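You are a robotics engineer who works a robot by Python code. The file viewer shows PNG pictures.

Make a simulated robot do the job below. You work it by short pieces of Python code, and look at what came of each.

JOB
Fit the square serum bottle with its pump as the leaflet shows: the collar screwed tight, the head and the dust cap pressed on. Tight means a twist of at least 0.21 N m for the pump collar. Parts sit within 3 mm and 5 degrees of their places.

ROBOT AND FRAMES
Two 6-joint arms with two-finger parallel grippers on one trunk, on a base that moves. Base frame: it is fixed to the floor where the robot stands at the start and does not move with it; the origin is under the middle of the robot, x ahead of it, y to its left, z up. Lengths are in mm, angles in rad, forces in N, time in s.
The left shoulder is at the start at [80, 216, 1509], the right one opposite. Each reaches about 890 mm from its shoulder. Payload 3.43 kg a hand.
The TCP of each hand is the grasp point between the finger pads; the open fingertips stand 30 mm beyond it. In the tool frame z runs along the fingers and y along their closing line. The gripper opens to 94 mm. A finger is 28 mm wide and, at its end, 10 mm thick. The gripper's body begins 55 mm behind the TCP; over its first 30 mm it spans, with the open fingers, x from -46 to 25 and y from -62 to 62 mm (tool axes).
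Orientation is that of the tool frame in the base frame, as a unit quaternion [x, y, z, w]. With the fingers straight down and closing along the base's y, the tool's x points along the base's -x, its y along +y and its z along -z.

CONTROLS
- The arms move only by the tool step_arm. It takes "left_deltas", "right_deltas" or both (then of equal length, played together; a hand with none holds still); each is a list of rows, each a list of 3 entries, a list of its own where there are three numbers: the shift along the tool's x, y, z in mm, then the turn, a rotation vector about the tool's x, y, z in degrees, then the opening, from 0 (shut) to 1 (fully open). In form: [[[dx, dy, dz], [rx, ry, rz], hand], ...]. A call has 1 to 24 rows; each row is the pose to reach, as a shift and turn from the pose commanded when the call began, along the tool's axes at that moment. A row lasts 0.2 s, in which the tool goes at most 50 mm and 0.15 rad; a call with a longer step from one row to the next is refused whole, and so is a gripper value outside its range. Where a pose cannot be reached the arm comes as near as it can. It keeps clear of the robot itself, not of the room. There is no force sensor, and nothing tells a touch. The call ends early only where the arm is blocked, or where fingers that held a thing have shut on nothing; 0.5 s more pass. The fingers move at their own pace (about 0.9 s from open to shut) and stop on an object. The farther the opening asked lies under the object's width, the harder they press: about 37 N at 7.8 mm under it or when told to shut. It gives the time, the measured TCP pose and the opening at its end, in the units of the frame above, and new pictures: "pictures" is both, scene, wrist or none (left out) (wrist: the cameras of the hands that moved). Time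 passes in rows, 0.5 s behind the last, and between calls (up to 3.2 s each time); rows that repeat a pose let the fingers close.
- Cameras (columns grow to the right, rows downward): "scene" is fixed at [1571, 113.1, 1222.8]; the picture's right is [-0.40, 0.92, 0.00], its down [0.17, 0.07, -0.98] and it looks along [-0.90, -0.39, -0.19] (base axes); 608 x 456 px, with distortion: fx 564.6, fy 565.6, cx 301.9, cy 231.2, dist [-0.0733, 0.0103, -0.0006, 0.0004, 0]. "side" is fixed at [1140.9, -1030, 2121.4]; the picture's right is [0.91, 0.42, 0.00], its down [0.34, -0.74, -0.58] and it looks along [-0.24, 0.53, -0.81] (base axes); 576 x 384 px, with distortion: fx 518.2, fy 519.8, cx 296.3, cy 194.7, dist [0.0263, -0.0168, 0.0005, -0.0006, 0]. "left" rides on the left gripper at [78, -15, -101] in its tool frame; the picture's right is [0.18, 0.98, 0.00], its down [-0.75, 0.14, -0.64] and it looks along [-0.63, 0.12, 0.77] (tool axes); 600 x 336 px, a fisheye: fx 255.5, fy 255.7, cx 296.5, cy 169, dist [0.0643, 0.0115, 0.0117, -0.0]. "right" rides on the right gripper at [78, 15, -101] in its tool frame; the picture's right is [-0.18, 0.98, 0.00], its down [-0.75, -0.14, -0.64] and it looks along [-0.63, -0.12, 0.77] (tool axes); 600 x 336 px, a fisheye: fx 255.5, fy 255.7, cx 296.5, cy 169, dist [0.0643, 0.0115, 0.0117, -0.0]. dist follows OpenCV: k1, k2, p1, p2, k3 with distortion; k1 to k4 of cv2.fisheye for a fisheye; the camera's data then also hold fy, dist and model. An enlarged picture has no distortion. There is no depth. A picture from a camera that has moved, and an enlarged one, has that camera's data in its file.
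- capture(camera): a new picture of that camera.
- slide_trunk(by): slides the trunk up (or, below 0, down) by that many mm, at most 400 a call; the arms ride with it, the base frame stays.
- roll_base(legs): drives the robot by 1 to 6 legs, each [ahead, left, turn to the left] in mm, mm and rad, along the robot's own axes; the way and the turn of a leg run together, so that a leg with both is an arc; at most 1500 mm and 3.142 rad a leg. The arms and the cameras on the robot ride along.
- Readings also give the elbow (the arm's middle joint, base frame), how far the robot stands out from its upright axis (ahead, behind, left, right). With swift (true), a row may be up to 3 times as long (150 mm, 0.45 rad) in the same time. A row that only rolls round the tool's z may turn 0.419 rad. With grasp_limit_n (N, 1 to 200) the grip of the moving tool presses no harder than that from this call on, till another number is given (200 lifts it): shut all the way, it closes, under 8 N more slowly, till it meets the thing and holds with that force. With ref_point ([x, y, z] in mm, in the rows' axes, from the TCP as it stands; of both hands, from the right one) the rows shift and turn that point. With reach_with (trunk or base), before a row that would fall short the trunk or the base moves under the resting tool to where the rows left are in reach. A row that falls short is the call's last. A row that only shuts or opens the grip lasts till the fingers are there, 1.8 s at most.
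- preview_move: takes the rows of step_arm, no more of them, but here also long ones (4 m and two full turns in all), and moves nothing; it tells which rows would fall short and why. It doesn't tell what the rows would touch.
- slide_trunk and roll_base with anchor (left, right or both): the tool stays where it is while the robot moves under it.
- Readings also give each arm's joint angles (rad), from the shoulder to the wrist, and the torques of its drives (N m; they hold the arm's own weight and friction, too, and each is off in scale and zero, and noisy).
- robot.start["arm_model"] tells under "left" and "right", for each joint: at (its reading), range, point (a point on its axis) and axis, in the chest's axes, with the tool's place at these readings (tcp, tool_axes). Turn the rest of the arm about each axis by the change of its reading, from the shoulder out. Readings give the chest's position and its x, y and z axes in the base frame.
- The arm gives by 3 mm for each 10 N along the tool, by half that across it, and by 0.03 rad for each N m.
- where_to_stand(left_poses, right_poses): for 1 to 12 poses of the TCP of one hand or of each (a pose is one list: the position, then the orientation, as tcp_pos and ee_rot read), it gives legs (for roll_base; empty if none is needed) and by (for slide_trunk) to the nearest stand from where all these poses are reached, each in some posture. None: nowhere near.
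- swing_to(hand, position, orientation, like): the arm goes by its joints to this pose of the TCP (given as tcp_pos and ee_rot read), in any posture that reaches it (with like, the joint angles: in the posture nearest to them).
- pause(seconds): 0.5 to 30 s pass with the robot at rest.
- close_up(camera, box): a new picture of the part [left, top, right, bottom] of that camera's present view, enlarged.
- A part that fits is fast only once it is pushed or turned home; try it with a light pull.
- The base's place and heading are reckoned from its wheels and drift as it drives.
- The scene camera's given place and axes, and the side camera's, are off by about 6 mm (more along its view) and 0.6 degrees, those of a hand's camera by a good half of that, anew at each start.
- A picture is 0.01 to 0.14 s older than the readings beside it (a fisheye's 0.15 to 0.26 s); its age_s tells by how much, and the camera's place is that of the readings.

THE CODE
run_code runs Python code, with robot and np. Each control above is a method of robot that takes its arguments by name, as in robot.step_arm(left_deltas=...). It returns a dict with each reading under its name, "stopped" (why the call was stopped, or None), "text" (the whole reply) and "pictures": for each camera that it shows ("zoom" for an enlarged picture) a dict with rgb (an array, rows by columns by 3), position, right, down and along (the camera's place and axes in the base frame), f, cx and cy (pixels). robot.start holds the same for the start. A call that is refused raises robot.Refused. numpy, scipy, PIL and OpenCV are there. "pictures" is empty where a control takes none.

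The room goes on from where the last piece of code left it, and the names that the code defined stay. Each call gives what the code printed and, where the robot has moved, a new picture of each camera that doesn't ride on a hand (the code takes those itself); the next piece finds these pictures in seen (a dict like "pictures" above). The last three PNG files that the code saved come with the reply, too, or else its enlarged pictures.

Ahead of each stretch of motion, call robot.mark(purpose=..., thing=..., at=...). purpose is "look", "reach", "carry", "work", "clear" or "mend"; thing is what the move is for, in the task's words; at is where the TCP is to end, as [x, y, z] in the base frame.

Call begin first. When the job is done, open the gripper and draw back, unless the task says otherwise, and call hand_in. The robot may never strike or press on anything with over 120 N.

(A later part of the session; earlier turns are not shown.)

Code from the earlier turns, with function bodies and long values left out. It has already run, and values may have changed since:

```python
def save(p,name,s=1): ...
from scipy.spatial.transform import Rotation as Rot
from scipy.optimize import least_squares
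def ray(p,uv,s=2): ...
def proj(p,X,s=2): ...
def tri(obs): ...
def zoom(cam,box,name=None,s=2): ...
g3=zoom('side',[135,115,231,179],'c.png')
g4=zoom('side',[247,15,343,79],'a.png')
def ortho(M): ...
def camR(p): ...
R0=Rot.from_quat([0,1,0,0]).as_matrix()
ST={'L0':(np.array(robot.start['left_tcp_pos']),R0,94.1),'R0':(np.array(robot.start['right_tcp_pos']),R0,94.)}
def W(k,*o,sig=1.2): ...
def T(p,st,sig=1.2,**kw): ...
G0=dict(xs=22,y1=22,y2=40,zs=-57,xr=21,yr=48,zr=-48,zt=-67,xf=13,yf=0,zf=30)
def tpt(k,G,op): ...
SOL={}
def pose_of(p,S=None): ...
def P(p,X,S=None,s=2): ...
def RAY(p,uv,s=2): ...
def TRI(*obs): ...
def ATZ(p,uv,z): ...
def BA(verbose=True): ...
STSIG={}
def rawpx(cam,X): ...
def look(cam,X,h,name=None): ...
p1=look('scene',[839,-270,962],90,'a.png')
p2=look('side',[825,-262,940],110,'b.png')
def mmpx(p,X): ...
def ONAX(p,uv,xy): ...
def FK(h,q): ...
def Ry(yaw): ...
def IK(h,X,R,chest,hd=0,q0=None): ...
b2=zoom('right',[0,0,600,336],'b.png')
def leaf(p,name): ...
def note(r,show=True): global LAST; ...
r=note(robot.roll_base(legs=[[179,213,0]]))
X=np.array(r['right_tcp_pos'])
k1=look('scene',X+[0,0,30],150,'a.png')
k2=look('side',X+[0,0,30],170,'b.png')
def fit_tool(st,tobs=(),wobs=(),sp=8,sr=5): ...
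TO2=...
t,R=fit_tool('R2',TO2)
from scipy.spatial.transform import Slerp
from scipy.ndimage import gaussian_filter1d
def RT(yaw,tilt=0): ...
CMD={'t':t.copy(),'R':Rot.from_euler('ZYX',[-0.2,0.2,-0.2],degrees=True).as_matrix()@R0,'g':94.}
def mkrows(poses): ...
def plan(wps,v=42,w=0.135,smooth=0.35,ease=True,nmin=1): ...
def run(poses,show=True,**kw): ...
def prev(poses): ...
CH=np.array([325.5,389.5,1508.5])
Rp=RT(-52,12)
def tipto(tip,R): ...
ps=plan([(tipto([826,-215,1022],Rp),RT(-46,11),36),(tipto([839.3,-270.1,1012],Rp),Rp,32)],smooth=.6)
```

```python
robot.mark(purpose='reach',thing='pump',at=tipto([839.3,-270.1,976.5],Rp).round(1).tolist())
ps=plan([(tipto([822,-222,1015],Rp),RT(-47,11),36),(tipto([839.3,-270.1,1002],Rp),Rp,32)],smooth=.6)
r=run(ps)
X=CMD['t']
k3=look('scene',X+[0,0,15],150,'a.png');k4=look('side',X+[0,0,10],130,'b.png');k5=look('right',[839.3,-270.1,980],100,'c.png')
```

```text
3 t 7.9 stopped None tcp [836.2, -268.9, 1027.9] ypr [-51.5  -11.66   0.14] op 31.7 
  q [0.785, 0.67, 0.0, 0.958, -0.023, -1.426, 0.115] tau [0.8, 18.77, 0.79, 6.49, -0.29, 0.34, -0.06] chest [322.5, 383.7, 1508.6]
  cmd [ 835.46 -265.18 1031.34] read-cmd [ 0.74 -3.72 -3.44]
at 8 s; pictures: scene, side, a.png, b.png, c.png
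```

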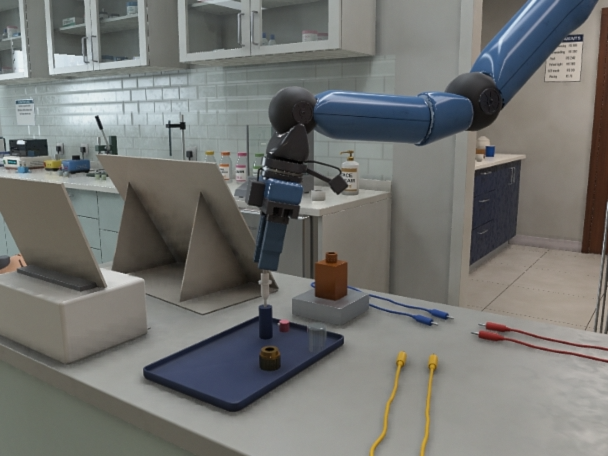

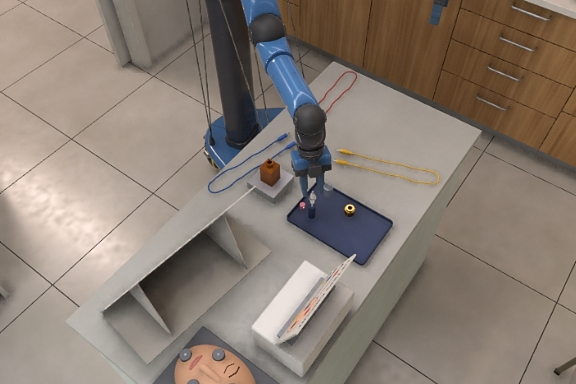

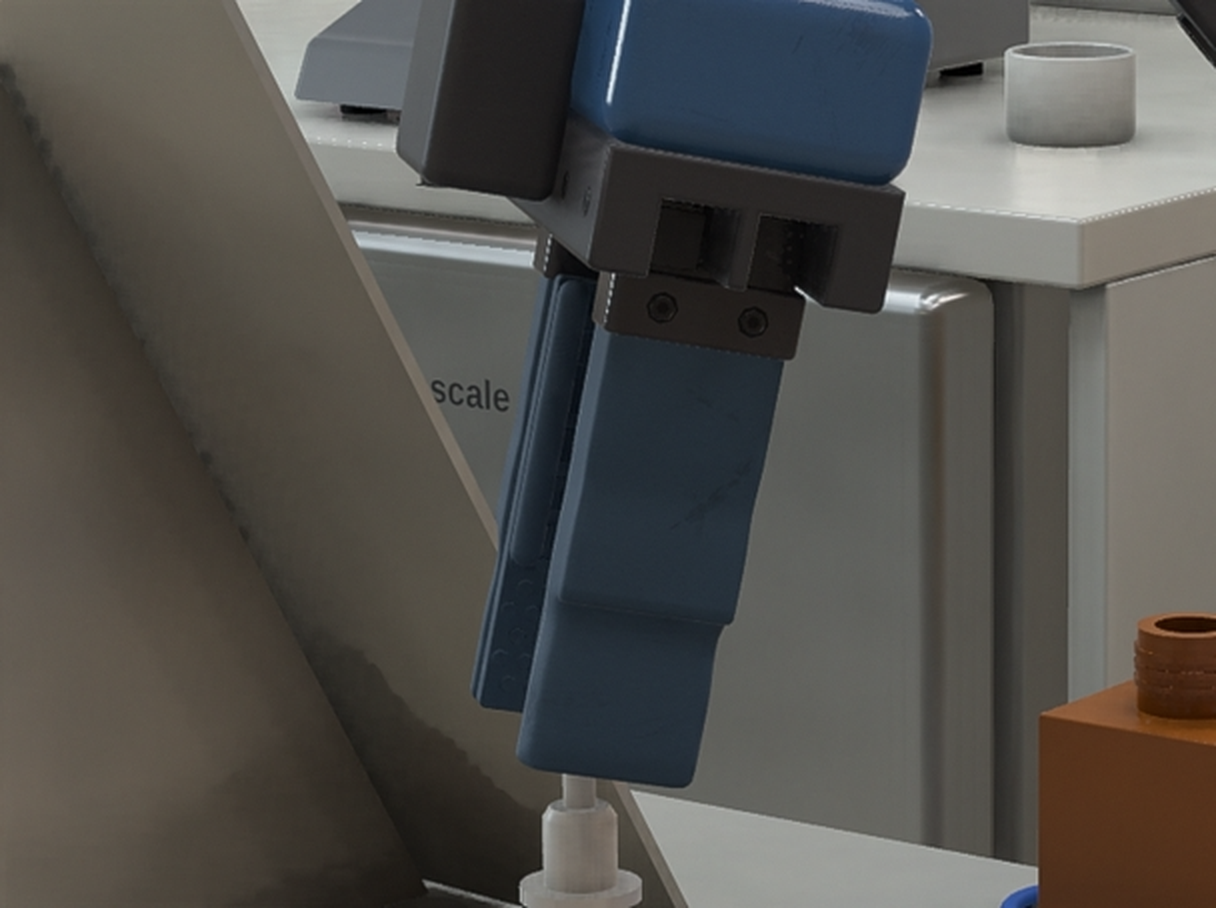

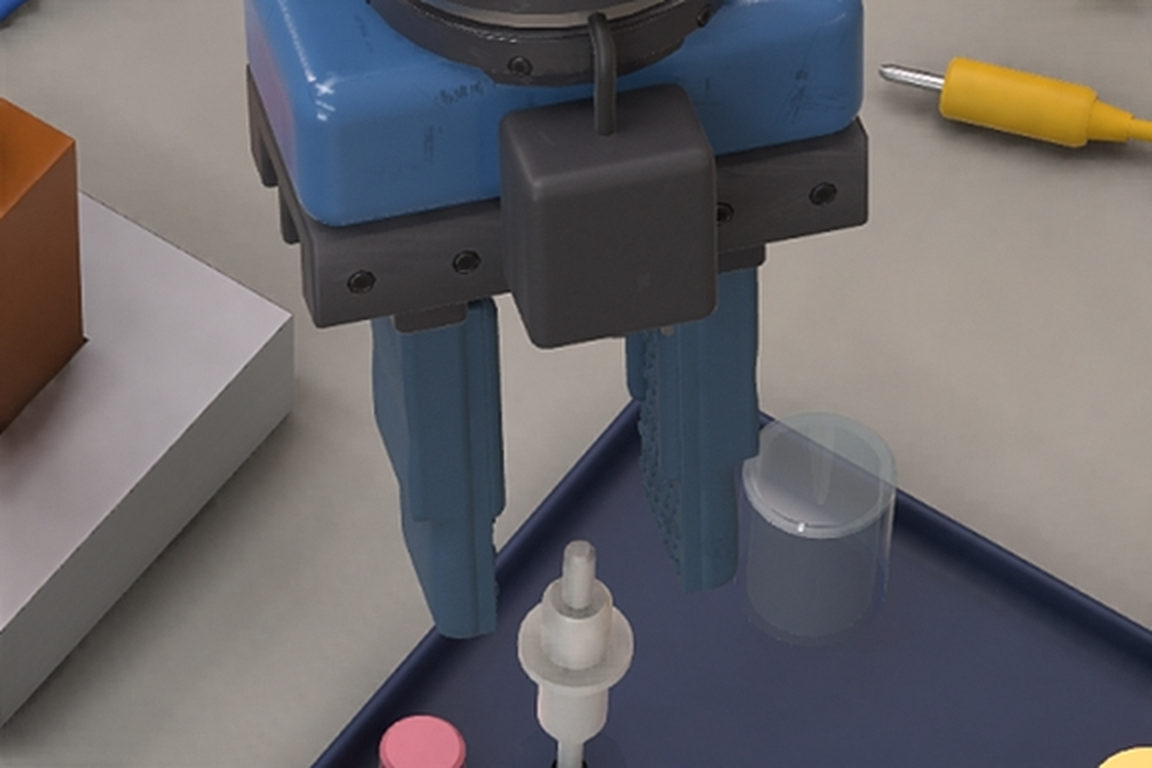

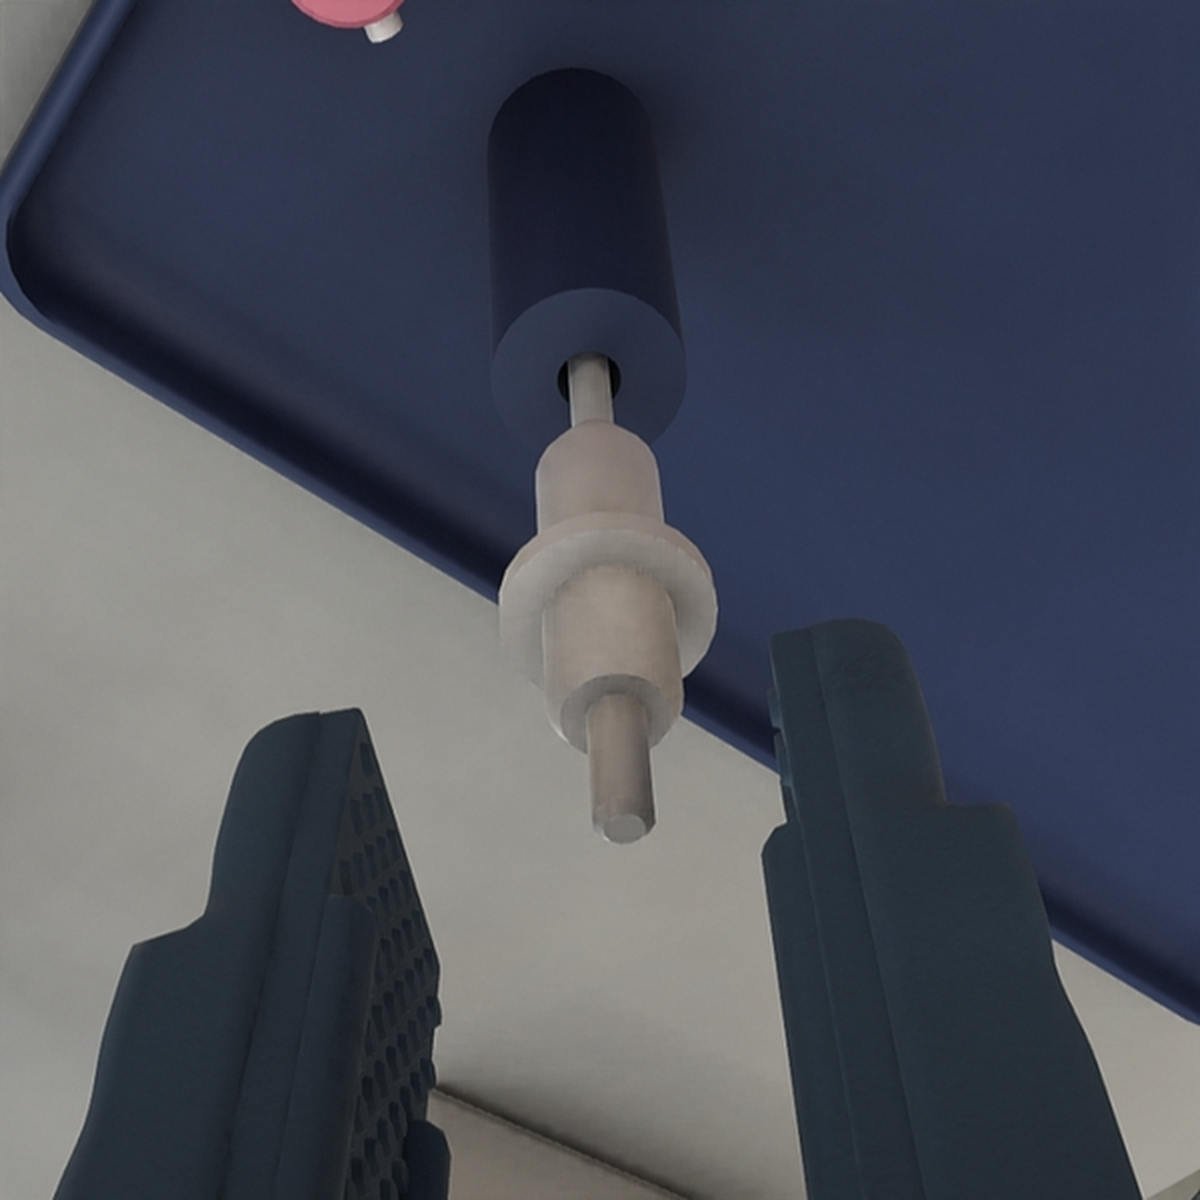

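```python
G0.update(x2=7.3,y3=15,z2=-50)
_tpt=tpt
def tpt(k,G,op):
    if k[0]=='s': return np.array([(1 if k[1]=='p' else -1)*G['x2'],(1 if k[2]=='p' else -1)*(op/2+G['y3']),G['z2']])
    return _tpt(k,G,op)
for p,kw in TO2: T(p,'R2',**kw)
T(k2,'R2',spm=(439,485),smm=(504,507));T(g3,'R0',spm=(358,481),smm=(414,501));T(g4,'L0',spm=(432,413),smm=(490,431))
T(k3,'R3',smp=(662,307),spp=(753,322),rmp=(589,268),rpp=(881,314),tmp=(609,144),tpp=(904,191),bmp=(587,201))
T(k4,'R3',bmm=(361,282),amm=(466,262),bmp=(822,193),rmm=(317,329),rmp=(867,222),fmm=(496,632),fmp=(682,590))
T(k5,'R3',sig=3,fpm=(360,708),fpp=(771,634),fmm=(439,968))
W('pump',(k5,(626,828)),sig=3);W('stand',(k5,(589,378)),sig=2);W('pump',(p1,(605,78)),(p2,(660,206)));W('stand',(p1,(615,729)),(p2,(646,485)))
STSIG.update(R2=([6,6,1],[3,3,8]),R3=([6,6,1],[3,3,8]))
k6=zoom('right',[200,20,480,220],'a.png');k6['st']='R3'
BA()
t,R=SOL['st']['R3'];print(t,Rot.from_matrix(R@R0.T).as_euler('ZYX',degrees=True),'tip',t+30*R[:,2])
```

```text
rms 0.7425195011430973
out left bl2 None [2.8 1.4]
out scene tmp R0 [-1.2  3.7]
out scene tmp L0 [ 2.9 -0.5]
out side rmm R0 [ 3.3 -0.2]
out scene tmp R3 [ 4.  -1.1]
scene [  9.6   3.9  -2.8   2.  -11.1  -0.6]
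side [-2.6 -3.8  2.   3.6 -2.3 -0.2]
left [-3.2 -1.5 -3.  -0.9  2.  -1.3]
right [ 6.9  0.2 -3.2  4.7 -1.8  6.1]
L0 [-0.1 -0.3 -0.4  1.3 -0.5  0.9]
R0 [ 0.1  0.2  0.2  1.7  0.8 -0.2]
R2 [-1.6  2.1  0.6  1.1  0.7 -7.9]
R3 [-2.1  1.9 -0.2 -4.   2.1  2.5]
{'xs': np.float64(24.3), 'y1': np.float64(21.6), 'y2': np.float64(39.3), 'zs': np.float64(-63.9), 'xr': np.float64(23.6), 'yr': np.float64(47.0), 'zr': np.float64(-54.9), 'zt': np.float64(-74.4), 'xf': np.float64(13.7), 'yf': np.float64(0.8), 'zf': np.float64(30.0), 'x2': np.float64(7.5), 'y3': np.float64(16.6), 'z2': np.float64(-48.4)}
neck [ 684.3 -220.2  988.5]
b_fr [ 701.  -244.4  972.3]
b_fl [ 708.7 -203.7  972.3]
b_nl [ 668.2 -195.7  972.1]
b_nr [ 660.6 -236.1  972.6]
n_fr [ 723.4 -278.4  911.3]
n_fl [ 742.5 -181.1  911.4]
n_nl [ 645.6 -161.6  911.3]
n_nr [ 626.9 -259.5  911.3]
n_flb [ 740.8 -181.6  881. ]
pump [ 839.6 -270.3 1001.1]
stand [ 839.5 -270.4  933.3]
head [ 803.8 -255.5  899. ]
collar [ 933.5 -215.7  909.1]
cap [ 851.2 -179.8  920. ]
bl1 [647.7 -10.5 886.1]
bl2 [687.4 -29.6 886.1]
rd1 [658.8  30.9 885.8]
rd2 [702.2  24.3 885.9]
ye1 [810.3 -14.1 886.2]
[ 834.07  -266.975 1027.717] [-51.305 -11.763  -0.097] tip [ 837.853 -271.78   998.347]
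at 8 s; pictures: a.png
```

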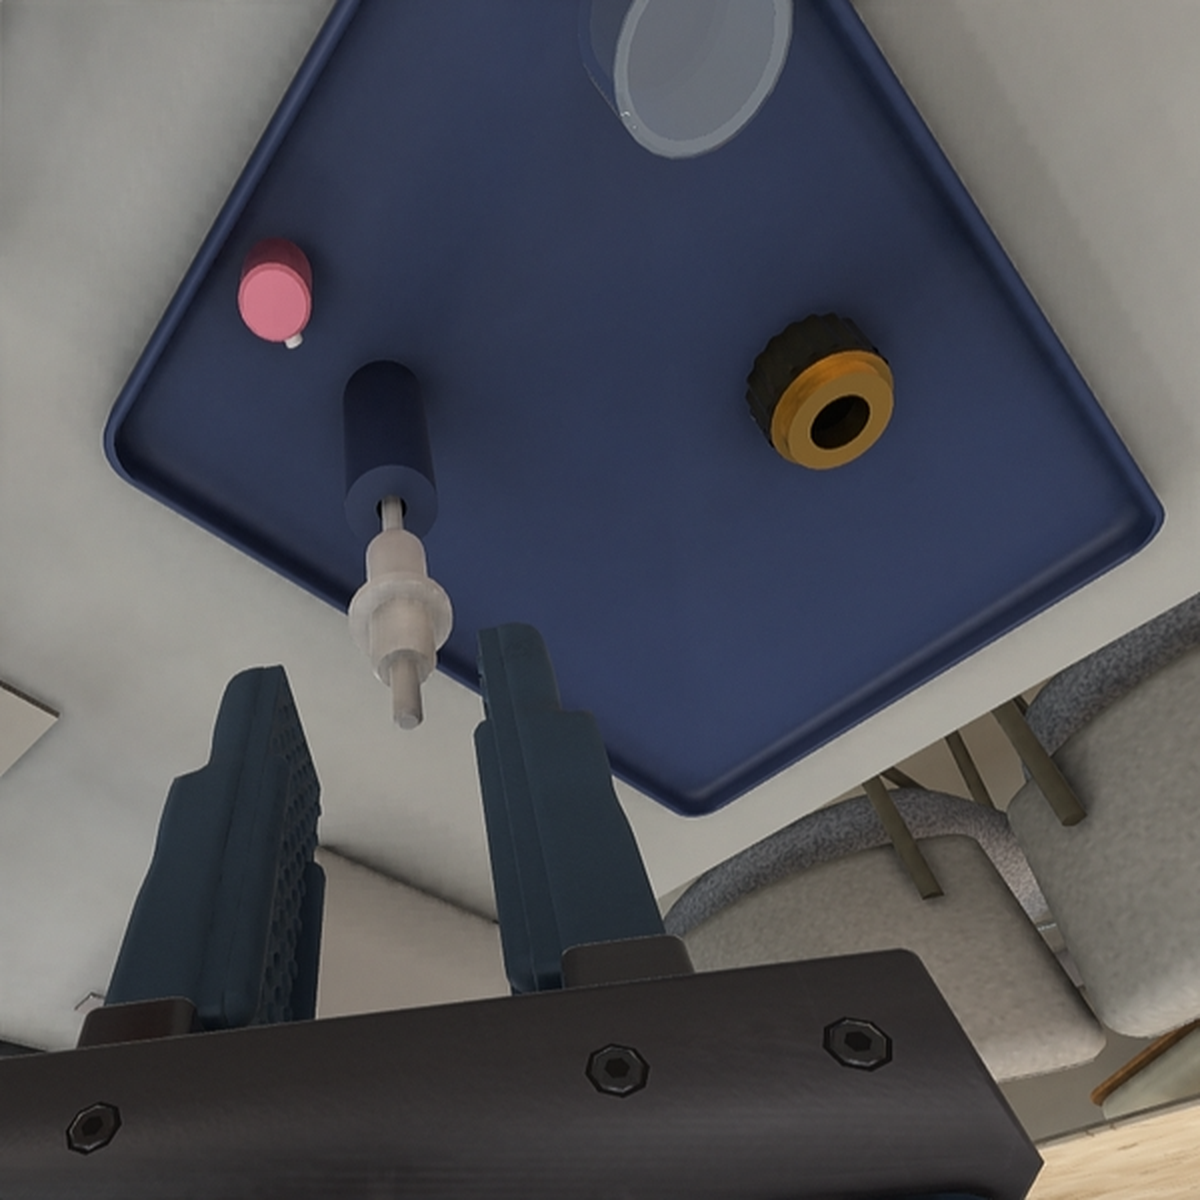

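```python
W('head',(k6,(274,304)),sig=2);W('collar',(k6,(839,422)),sig=2);T(k6,'R3',sig=2,apm=(93,1127),app=(617,1069),bpp=(858,1043))
BA(False)
for k in('neck','pump','stand','head','collar','cap'): print(k,SOL['w'][k])
def sync(t,R=None):
    CMD['t']=np.array(t,float)
    if R is not None: CMD['R']=R
sync(*SOL['st']['R3'])
PU=SOL['w']['pump'].copy()
r=run(plan([(tipto([PU[0],PU[1],976.8],Rp),Rp,22)],v=14,nmin=3))
k7=look('scene',CMD['t']+[0,0,15],150,'a.png');k8=look('side',CMD['t']+[0,0,10],130,'b.png');k9=look('right',[839.3,-270.1,970],80,'c.png')
```

```text
neck [ 684.285 -220.242  988.507]
pump [ 839.569 -270.354 1001.055]
stand [ 839.519 -270.43   933.331]
head [ 803.781 -255.597  899.043]
collar [ 933.084 -215.756  908.832]
cap [ 851.192 -179.779  919.972]
4 t 8.9 stopped None tcp [837.9, -266.8, 1008.7] ypr [-51.93 -12.07   0.39] op 21.7 
  q [0.784, 0.675, 0.0, 0.887, -0.019, -1.353, 0.129] tau [0.88, 18.62, 0.57, 6.05, -0.13, 0.19, -0.15] chest [322.6, 383.8, 1508.6]
  cmd [ 835.73 -265.44 1006.14] read-cmd [ 2.17 -1.36  2.56]
at 9 s; pictures: scene, side, a.png, b.png, c.png
```

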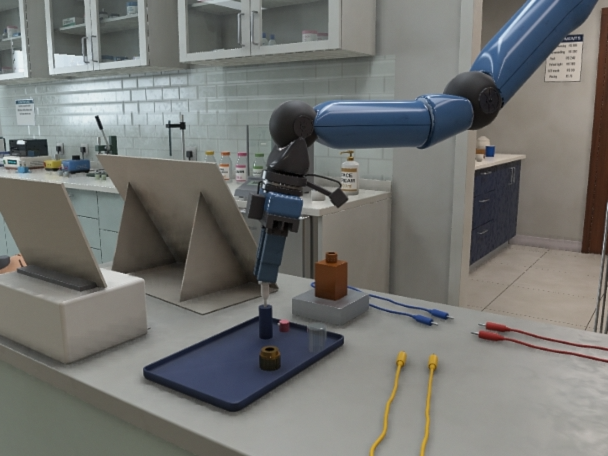

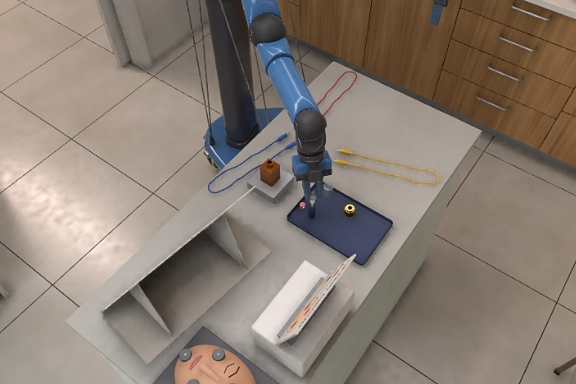

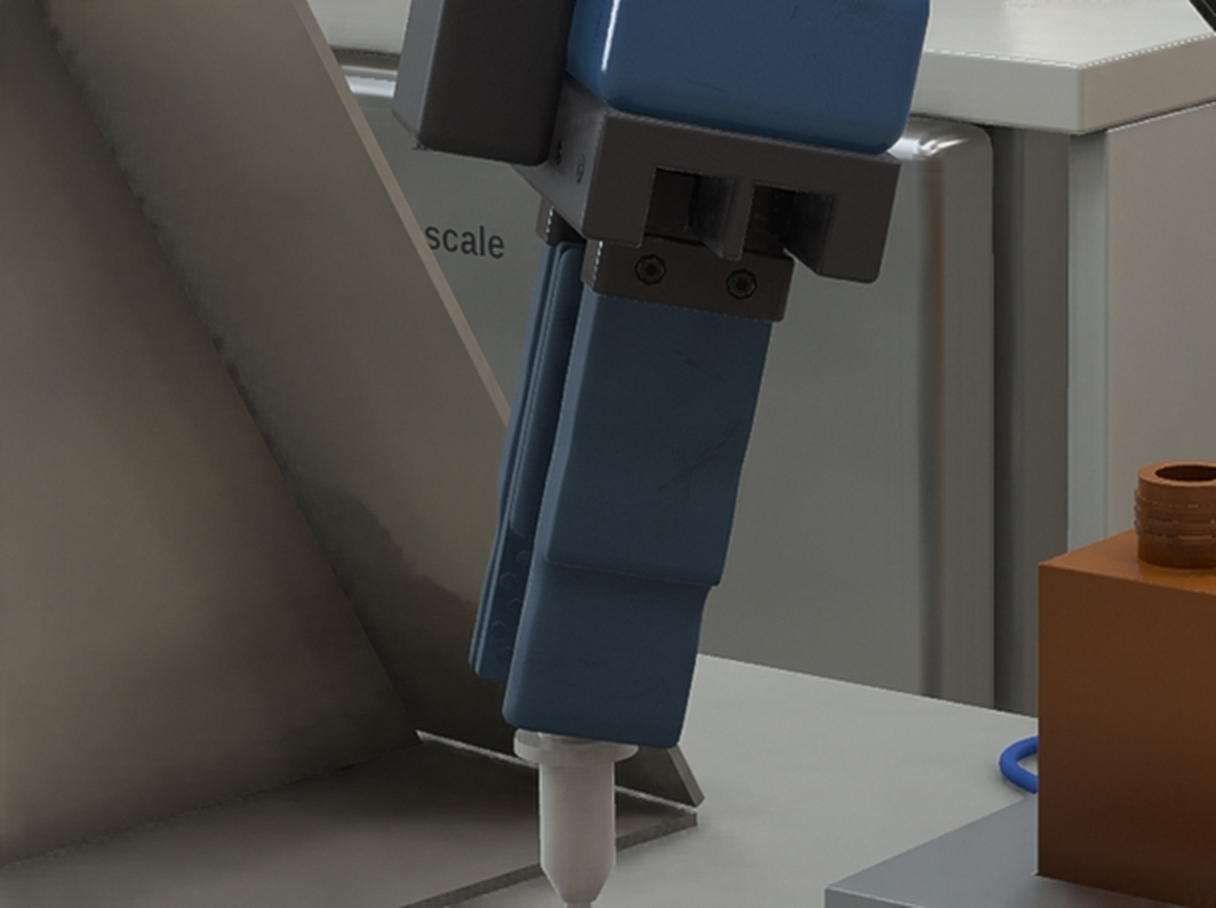

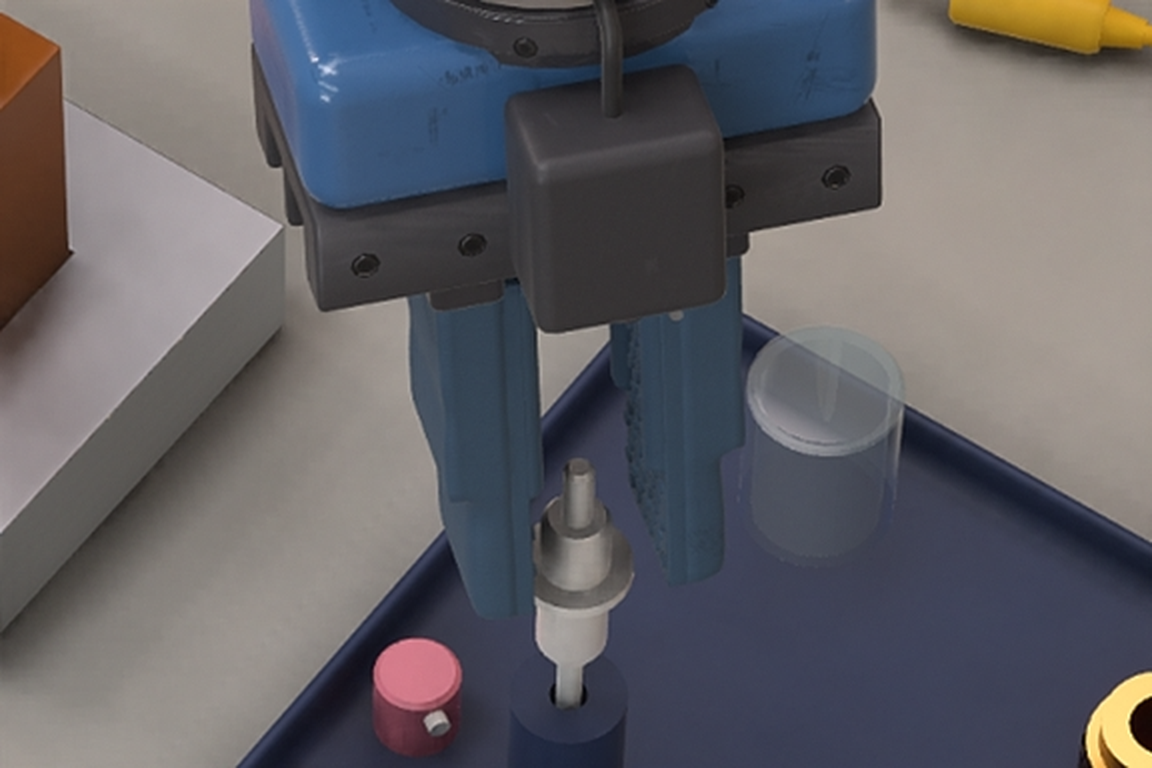

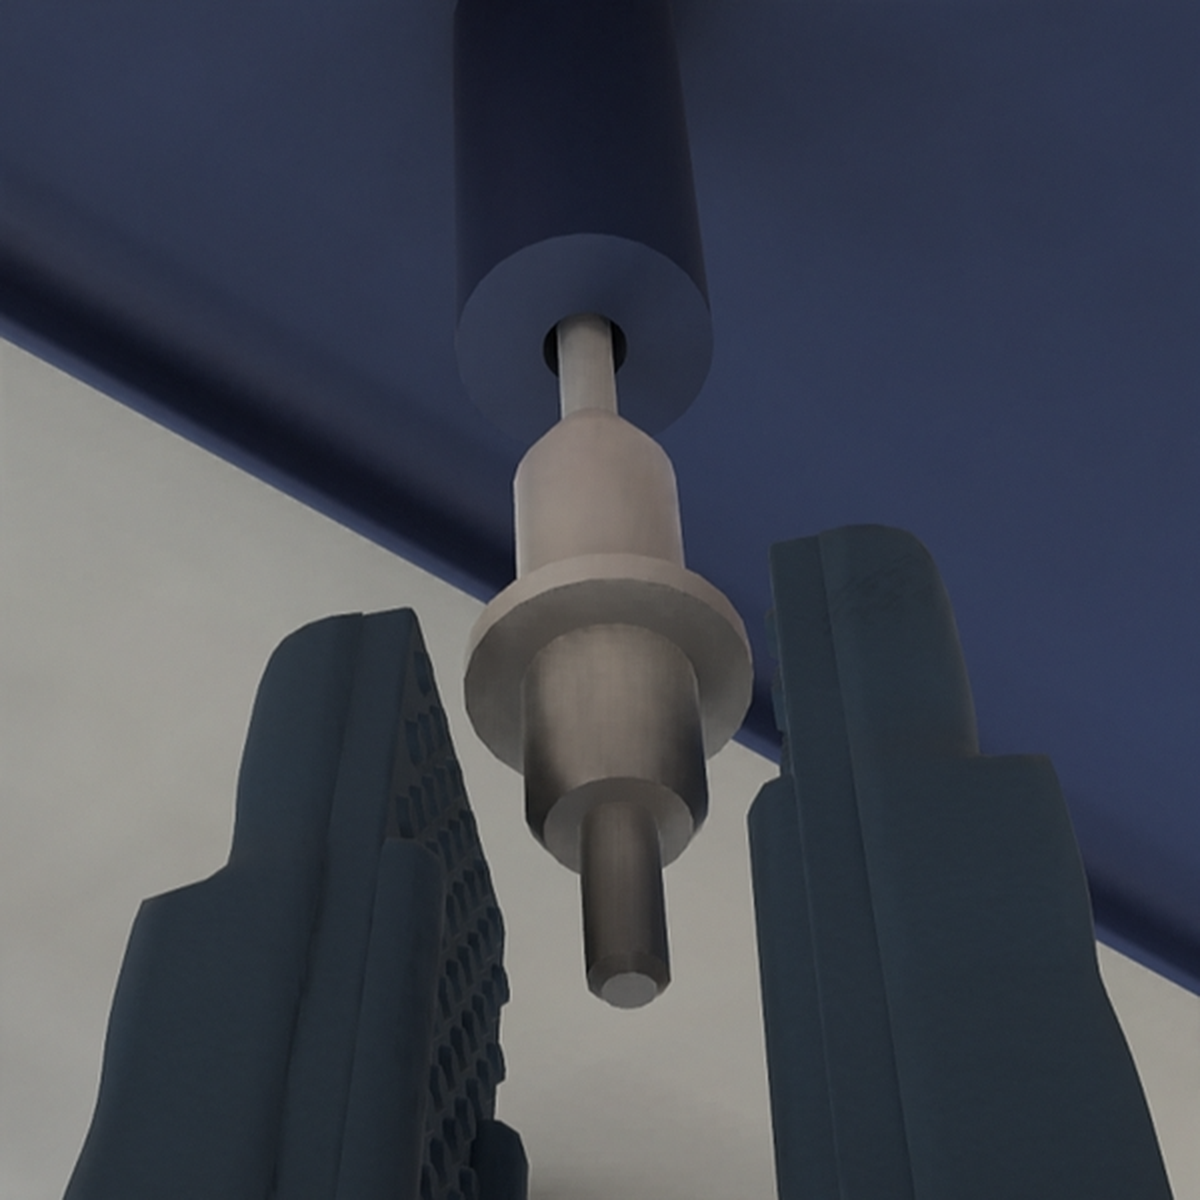

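```python
TO=[(k7,dict(smp=(650,269),spp=(741,284),rmp=(583,236),rpp=(877,283),tpp=(900,158),bmp=(580,169))),(k8,dict(bmm=(365,265),amm=(472,244),bmp=(836,176),rmm=(321,312),rmp=(881,205)))]
t,R=fit_tool('R4',TO,[(k9,SOL['w']['pump'],(629,990)),(k9,SOL['w']['stand'],(585,348))])
print('tip',t+30*R[:,2],'pump in tool',R.T@(np.array([839.55,-270.39,980])-t))
```

```text
true [ 836.77 -265.58 1008.37] ypr [-52.25 -11.95   0.61] off [-1.13  1.22 -0.33  4.   -1.66 -4.65] res [ 0.8 -0.1  0.7 -0.4 -0.1 -0.9 -0.7 -0.8  0.3  1.3  0.3 -0.2  0.6 -0.1
  0.4  0.4  0.2 -0.3  0.4  0.7  0.2  0.9  1.   0.3 -0.3 -0.3]
tip [ 840.826 -270.292  979.026] pump in tool [ 0.486 -1.057 28.89 ]
at 9 s; pictures: none, as the robot has not moved
```

```python
sync(t)
tg=t+np.array([-0.9,-0.5,-2.0])
r=run([(tg,Rp,18),(tg,Rp,0)],grasp_limit_n=16)
k7=look('scene',[839.5,-270,960],90,'a.png');k9=look('right',[839.3,-270.1,970],80,'c.png')
```

```text
5 t 10.2 stopped None tcp [839.2, -268.0, 1006.6] ypr [-52.56 -12.07   0.45] op 11.5 
  q [0.784, 0.675, 0.0, 0.881, -0.021, -1.347, 0.138] tau [0.17, 19.08, 0.7, 6.1, -0.25, 0.25, -0.11] chest [322.4, 383.9, 1508.6]
  cmd [ 835.87 -266.08 1006.37] read-cmd [ 3.33 -1.92  0.23]
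at 10 s; pictures: scene, side, a.png, c.png
```

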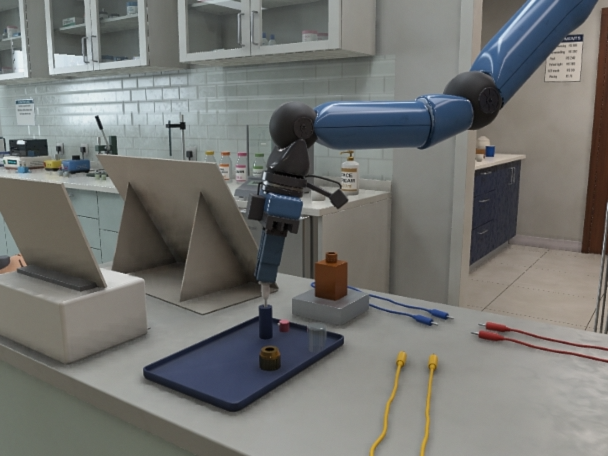

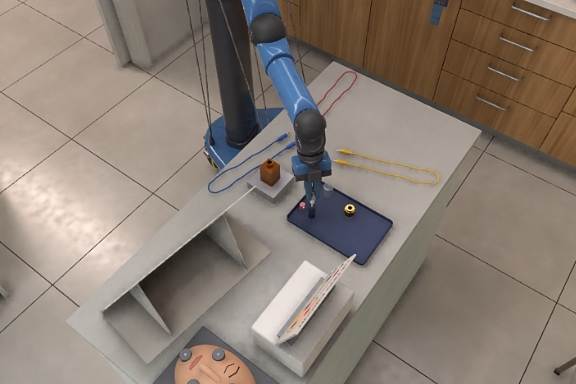

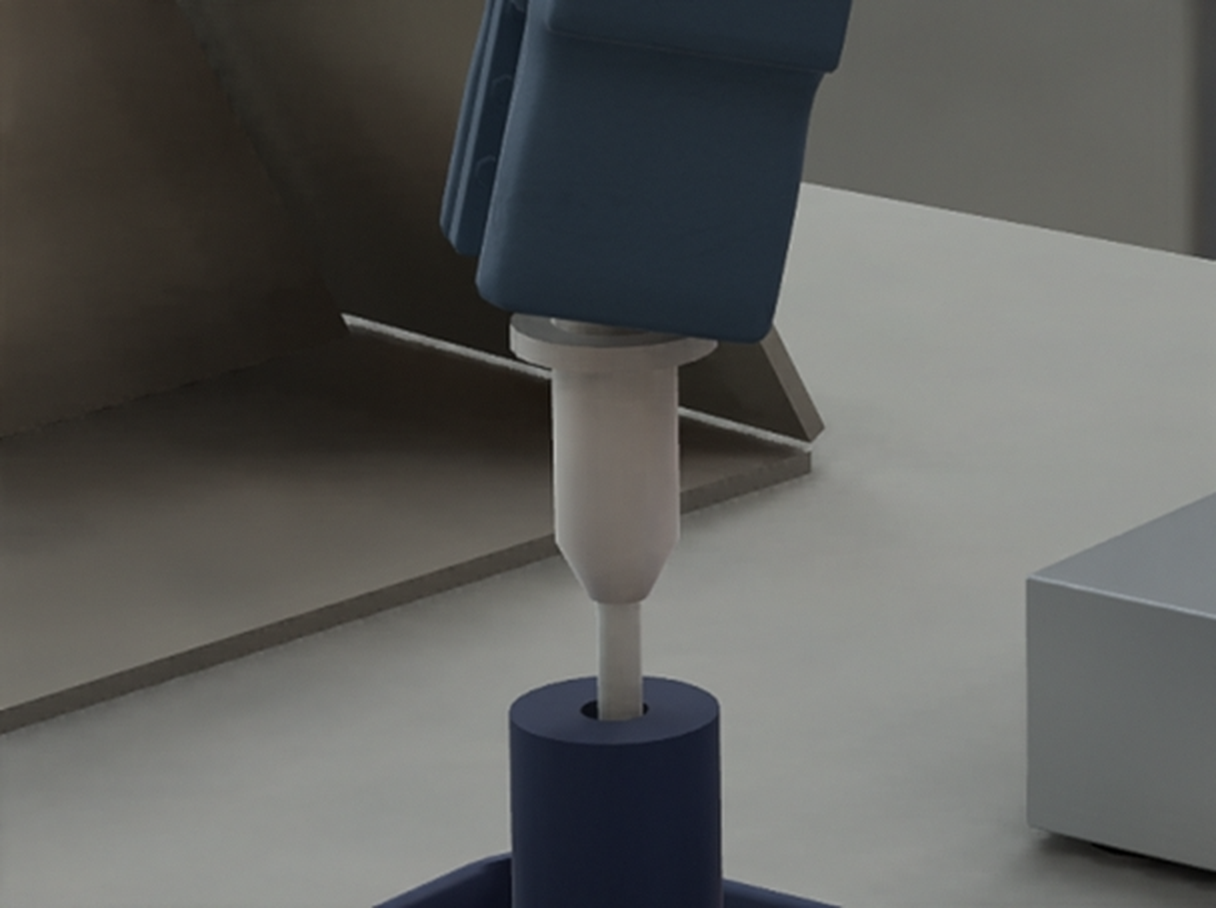

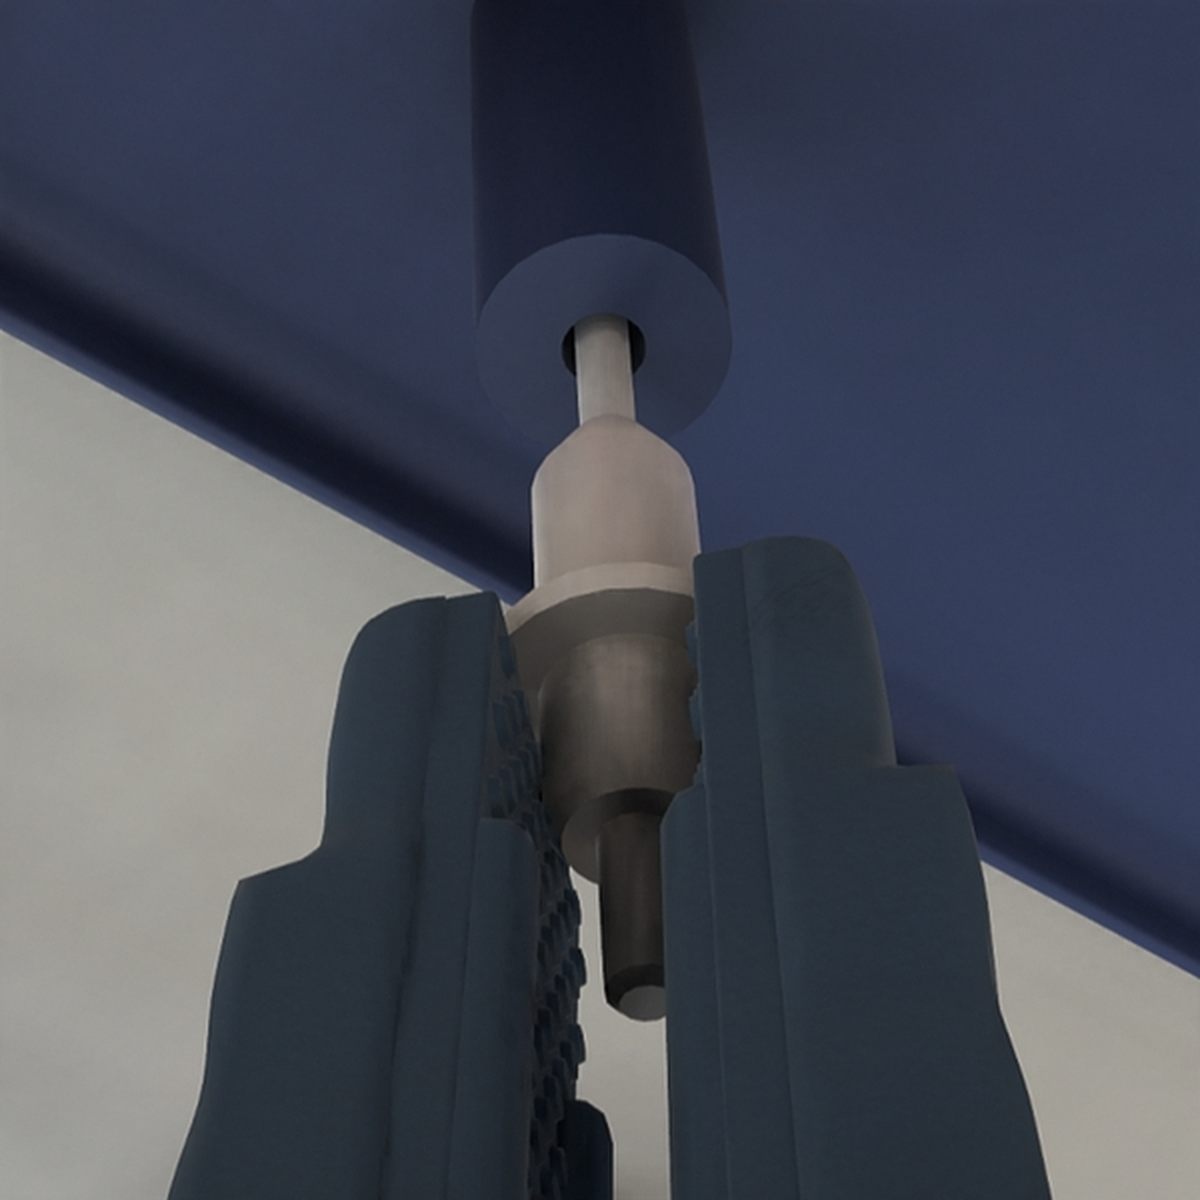

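```python
NK=SOL['w']['neck'].copy()
t0=CMD['t'].copy();d=np.r_[NK[:2]-np.array([839.55,-270.2]),0]
robot.mark(purpose='carry',thing='pump',at=(t0+d+[0,0,17.5]).round(1).tolist())
ps=[(t0+[0,0,z],Rp,0) for z in (6,18,34,52)]
sv=dict(CMD);CMD['t']=ps[-1][0]
ps+=plan([(t0+[0,0,80],Rp,0),(t0+d*.4+[0,0,116],Rp,0),(t0+d+[0,0,113],Rp,0)],v=36,smooth=.4)
CMD.update(sv)
prev(ps)
r=run(ps)
m1=look('scene',NK+[0,0,45],130,'a.png');m2=look('side',NK+[0,0,45],100,'b.png');m3=look('right',NK+[0,0,30],90,'c.png')
```

```text
11 every row is in reach
6 t 12.9 stopped None tcp [682.1, -216.8, 1120.9] ypr [-52.57 -12.02   0.56] op 11.5 
  q [0.955, 0.316, 0.0, 1.841, 0.017, -1.946, -0.028] tau [0.08, 13.51, 1.12, 5.48, -0.22, 0.21, -0.09] chest [322.3, 383.9, 1508.6]
  cmd [ 680.61 -216.12 1119.37] read-cmd [ 1.49 -0.68  1.53]
at 13 s; pictures: scene, side, a.png, b.png, c.png
```

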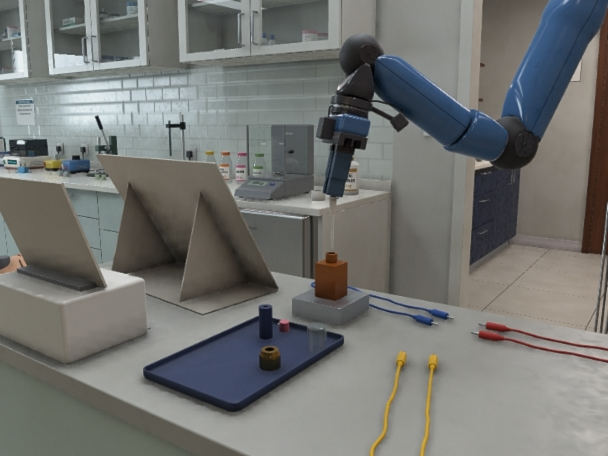

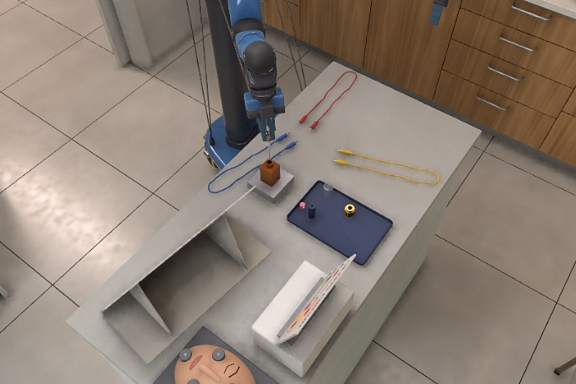

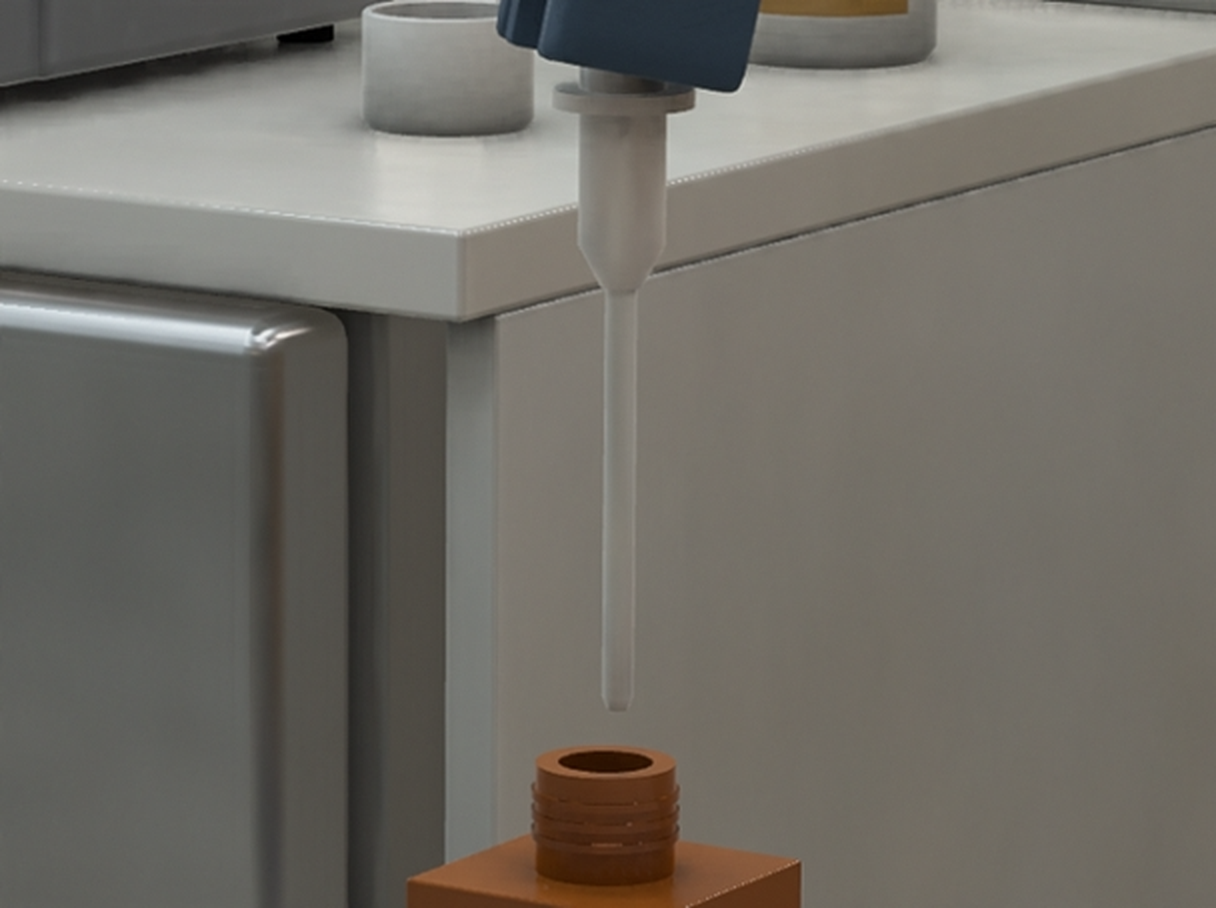

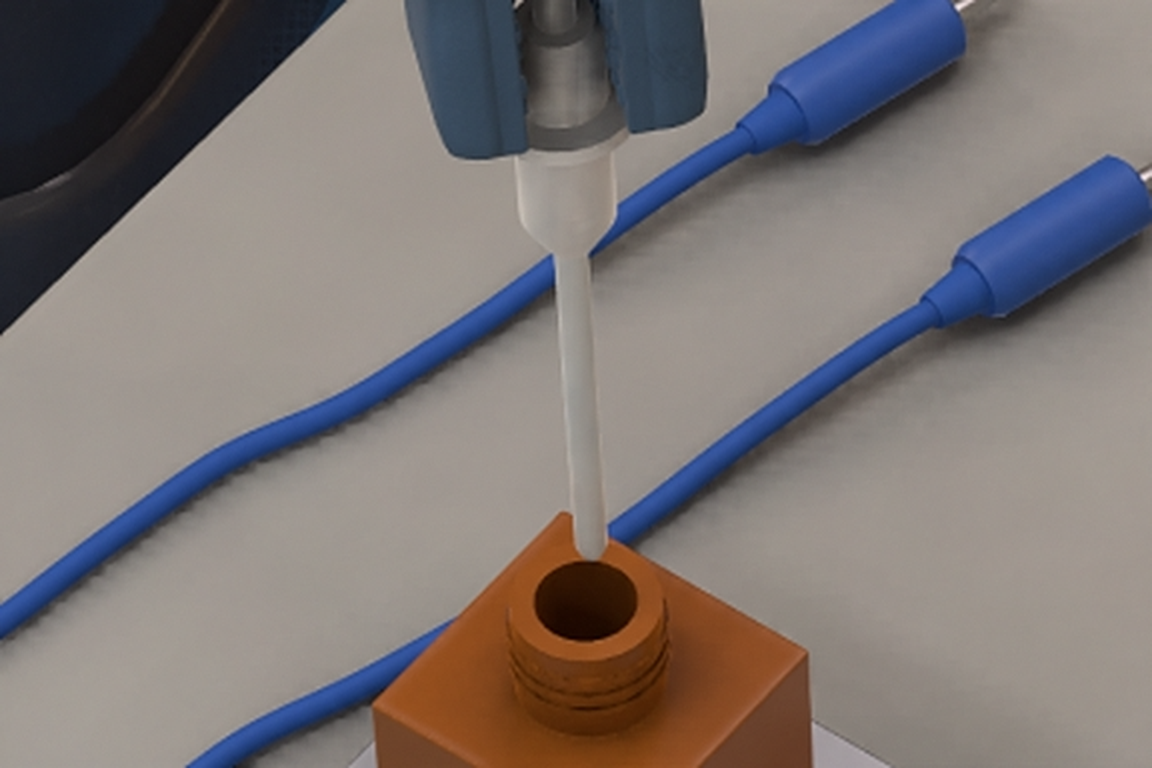

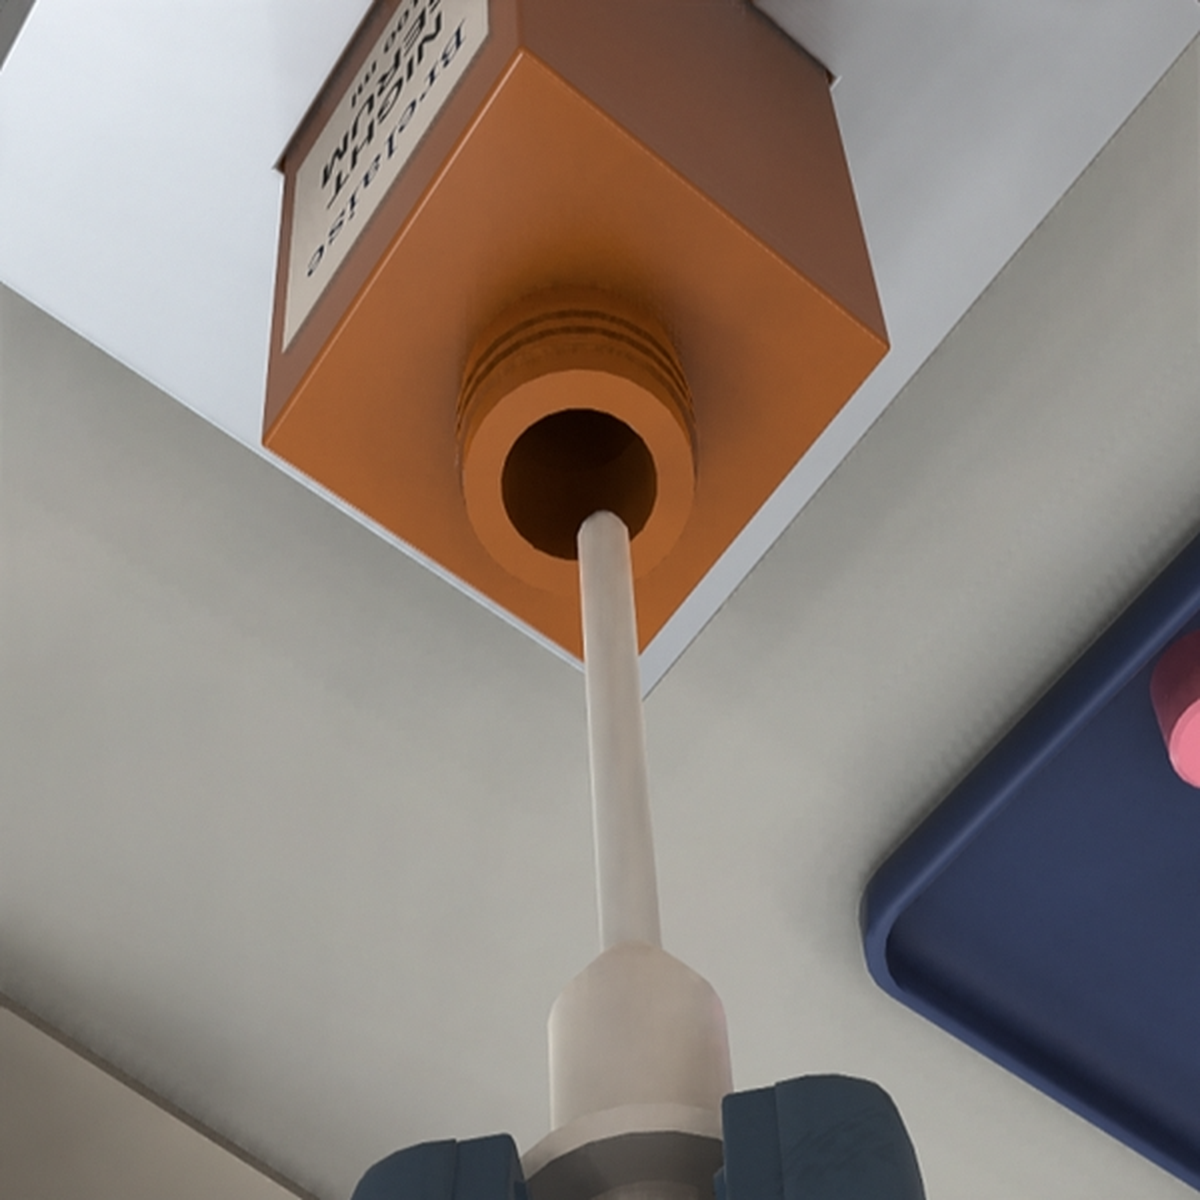

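```python
nk,e=TRI((m1,(606,761)),(m2,(586,600)));tip,e2=TRI((m1,(618,709)),(m2,(591,551)));cn,e3=TRI((m1,(622,243)),(m2,(568,205)))
print(nk,e,tip,e2,cn,e3,ONAX(m1,(624,104),cn))
NK=nk.copy()
dx=np.r_[(nk-cn)[:2],0];print(dx)
t0=CMD['t'].copy()
r=run([(t0+dx+[0,0,-z],Rp,0) for z in (5,18,36,54,67,73)])
m1=look('scene',NK+[0,0,15],75,'a.png');m2=look('side',NK+[0,0,15],75,'b.png');m3=look('right',NK+[0,0,10],70,'c.png')
```

```text
[ 684.45 -220.31  988.66] [0.13, 0.13] [ 684.59 -218.4   996.65] [0.05, 0.05] [ 684.22 -218.37 1064.85] [0.13, 0.13] [ 684.21 -218.35 1084.73]
[ 0.23 -1.94  0.  ]
7 t 14.4 stopped None tcp [682.5, -220.1, 1046.0] ypr [-52.55 -11.96   0.4 ] op 11.5 
  q [0.958, 0.25, 0.0, 1.693, 0.016, -1.731, -0.035] tau [0.12, 11.93, 0.97, 6.6, -0.19, 0.28, -0.04] chest [322.5, 383.9, 1508.6]
  cmd [ 680.84 -218.06 1046.37] read-cmd [ 1.66 -2.04 -0.37]
at 14 s; pictures: scene, side, a.png, b.png, c.png
```

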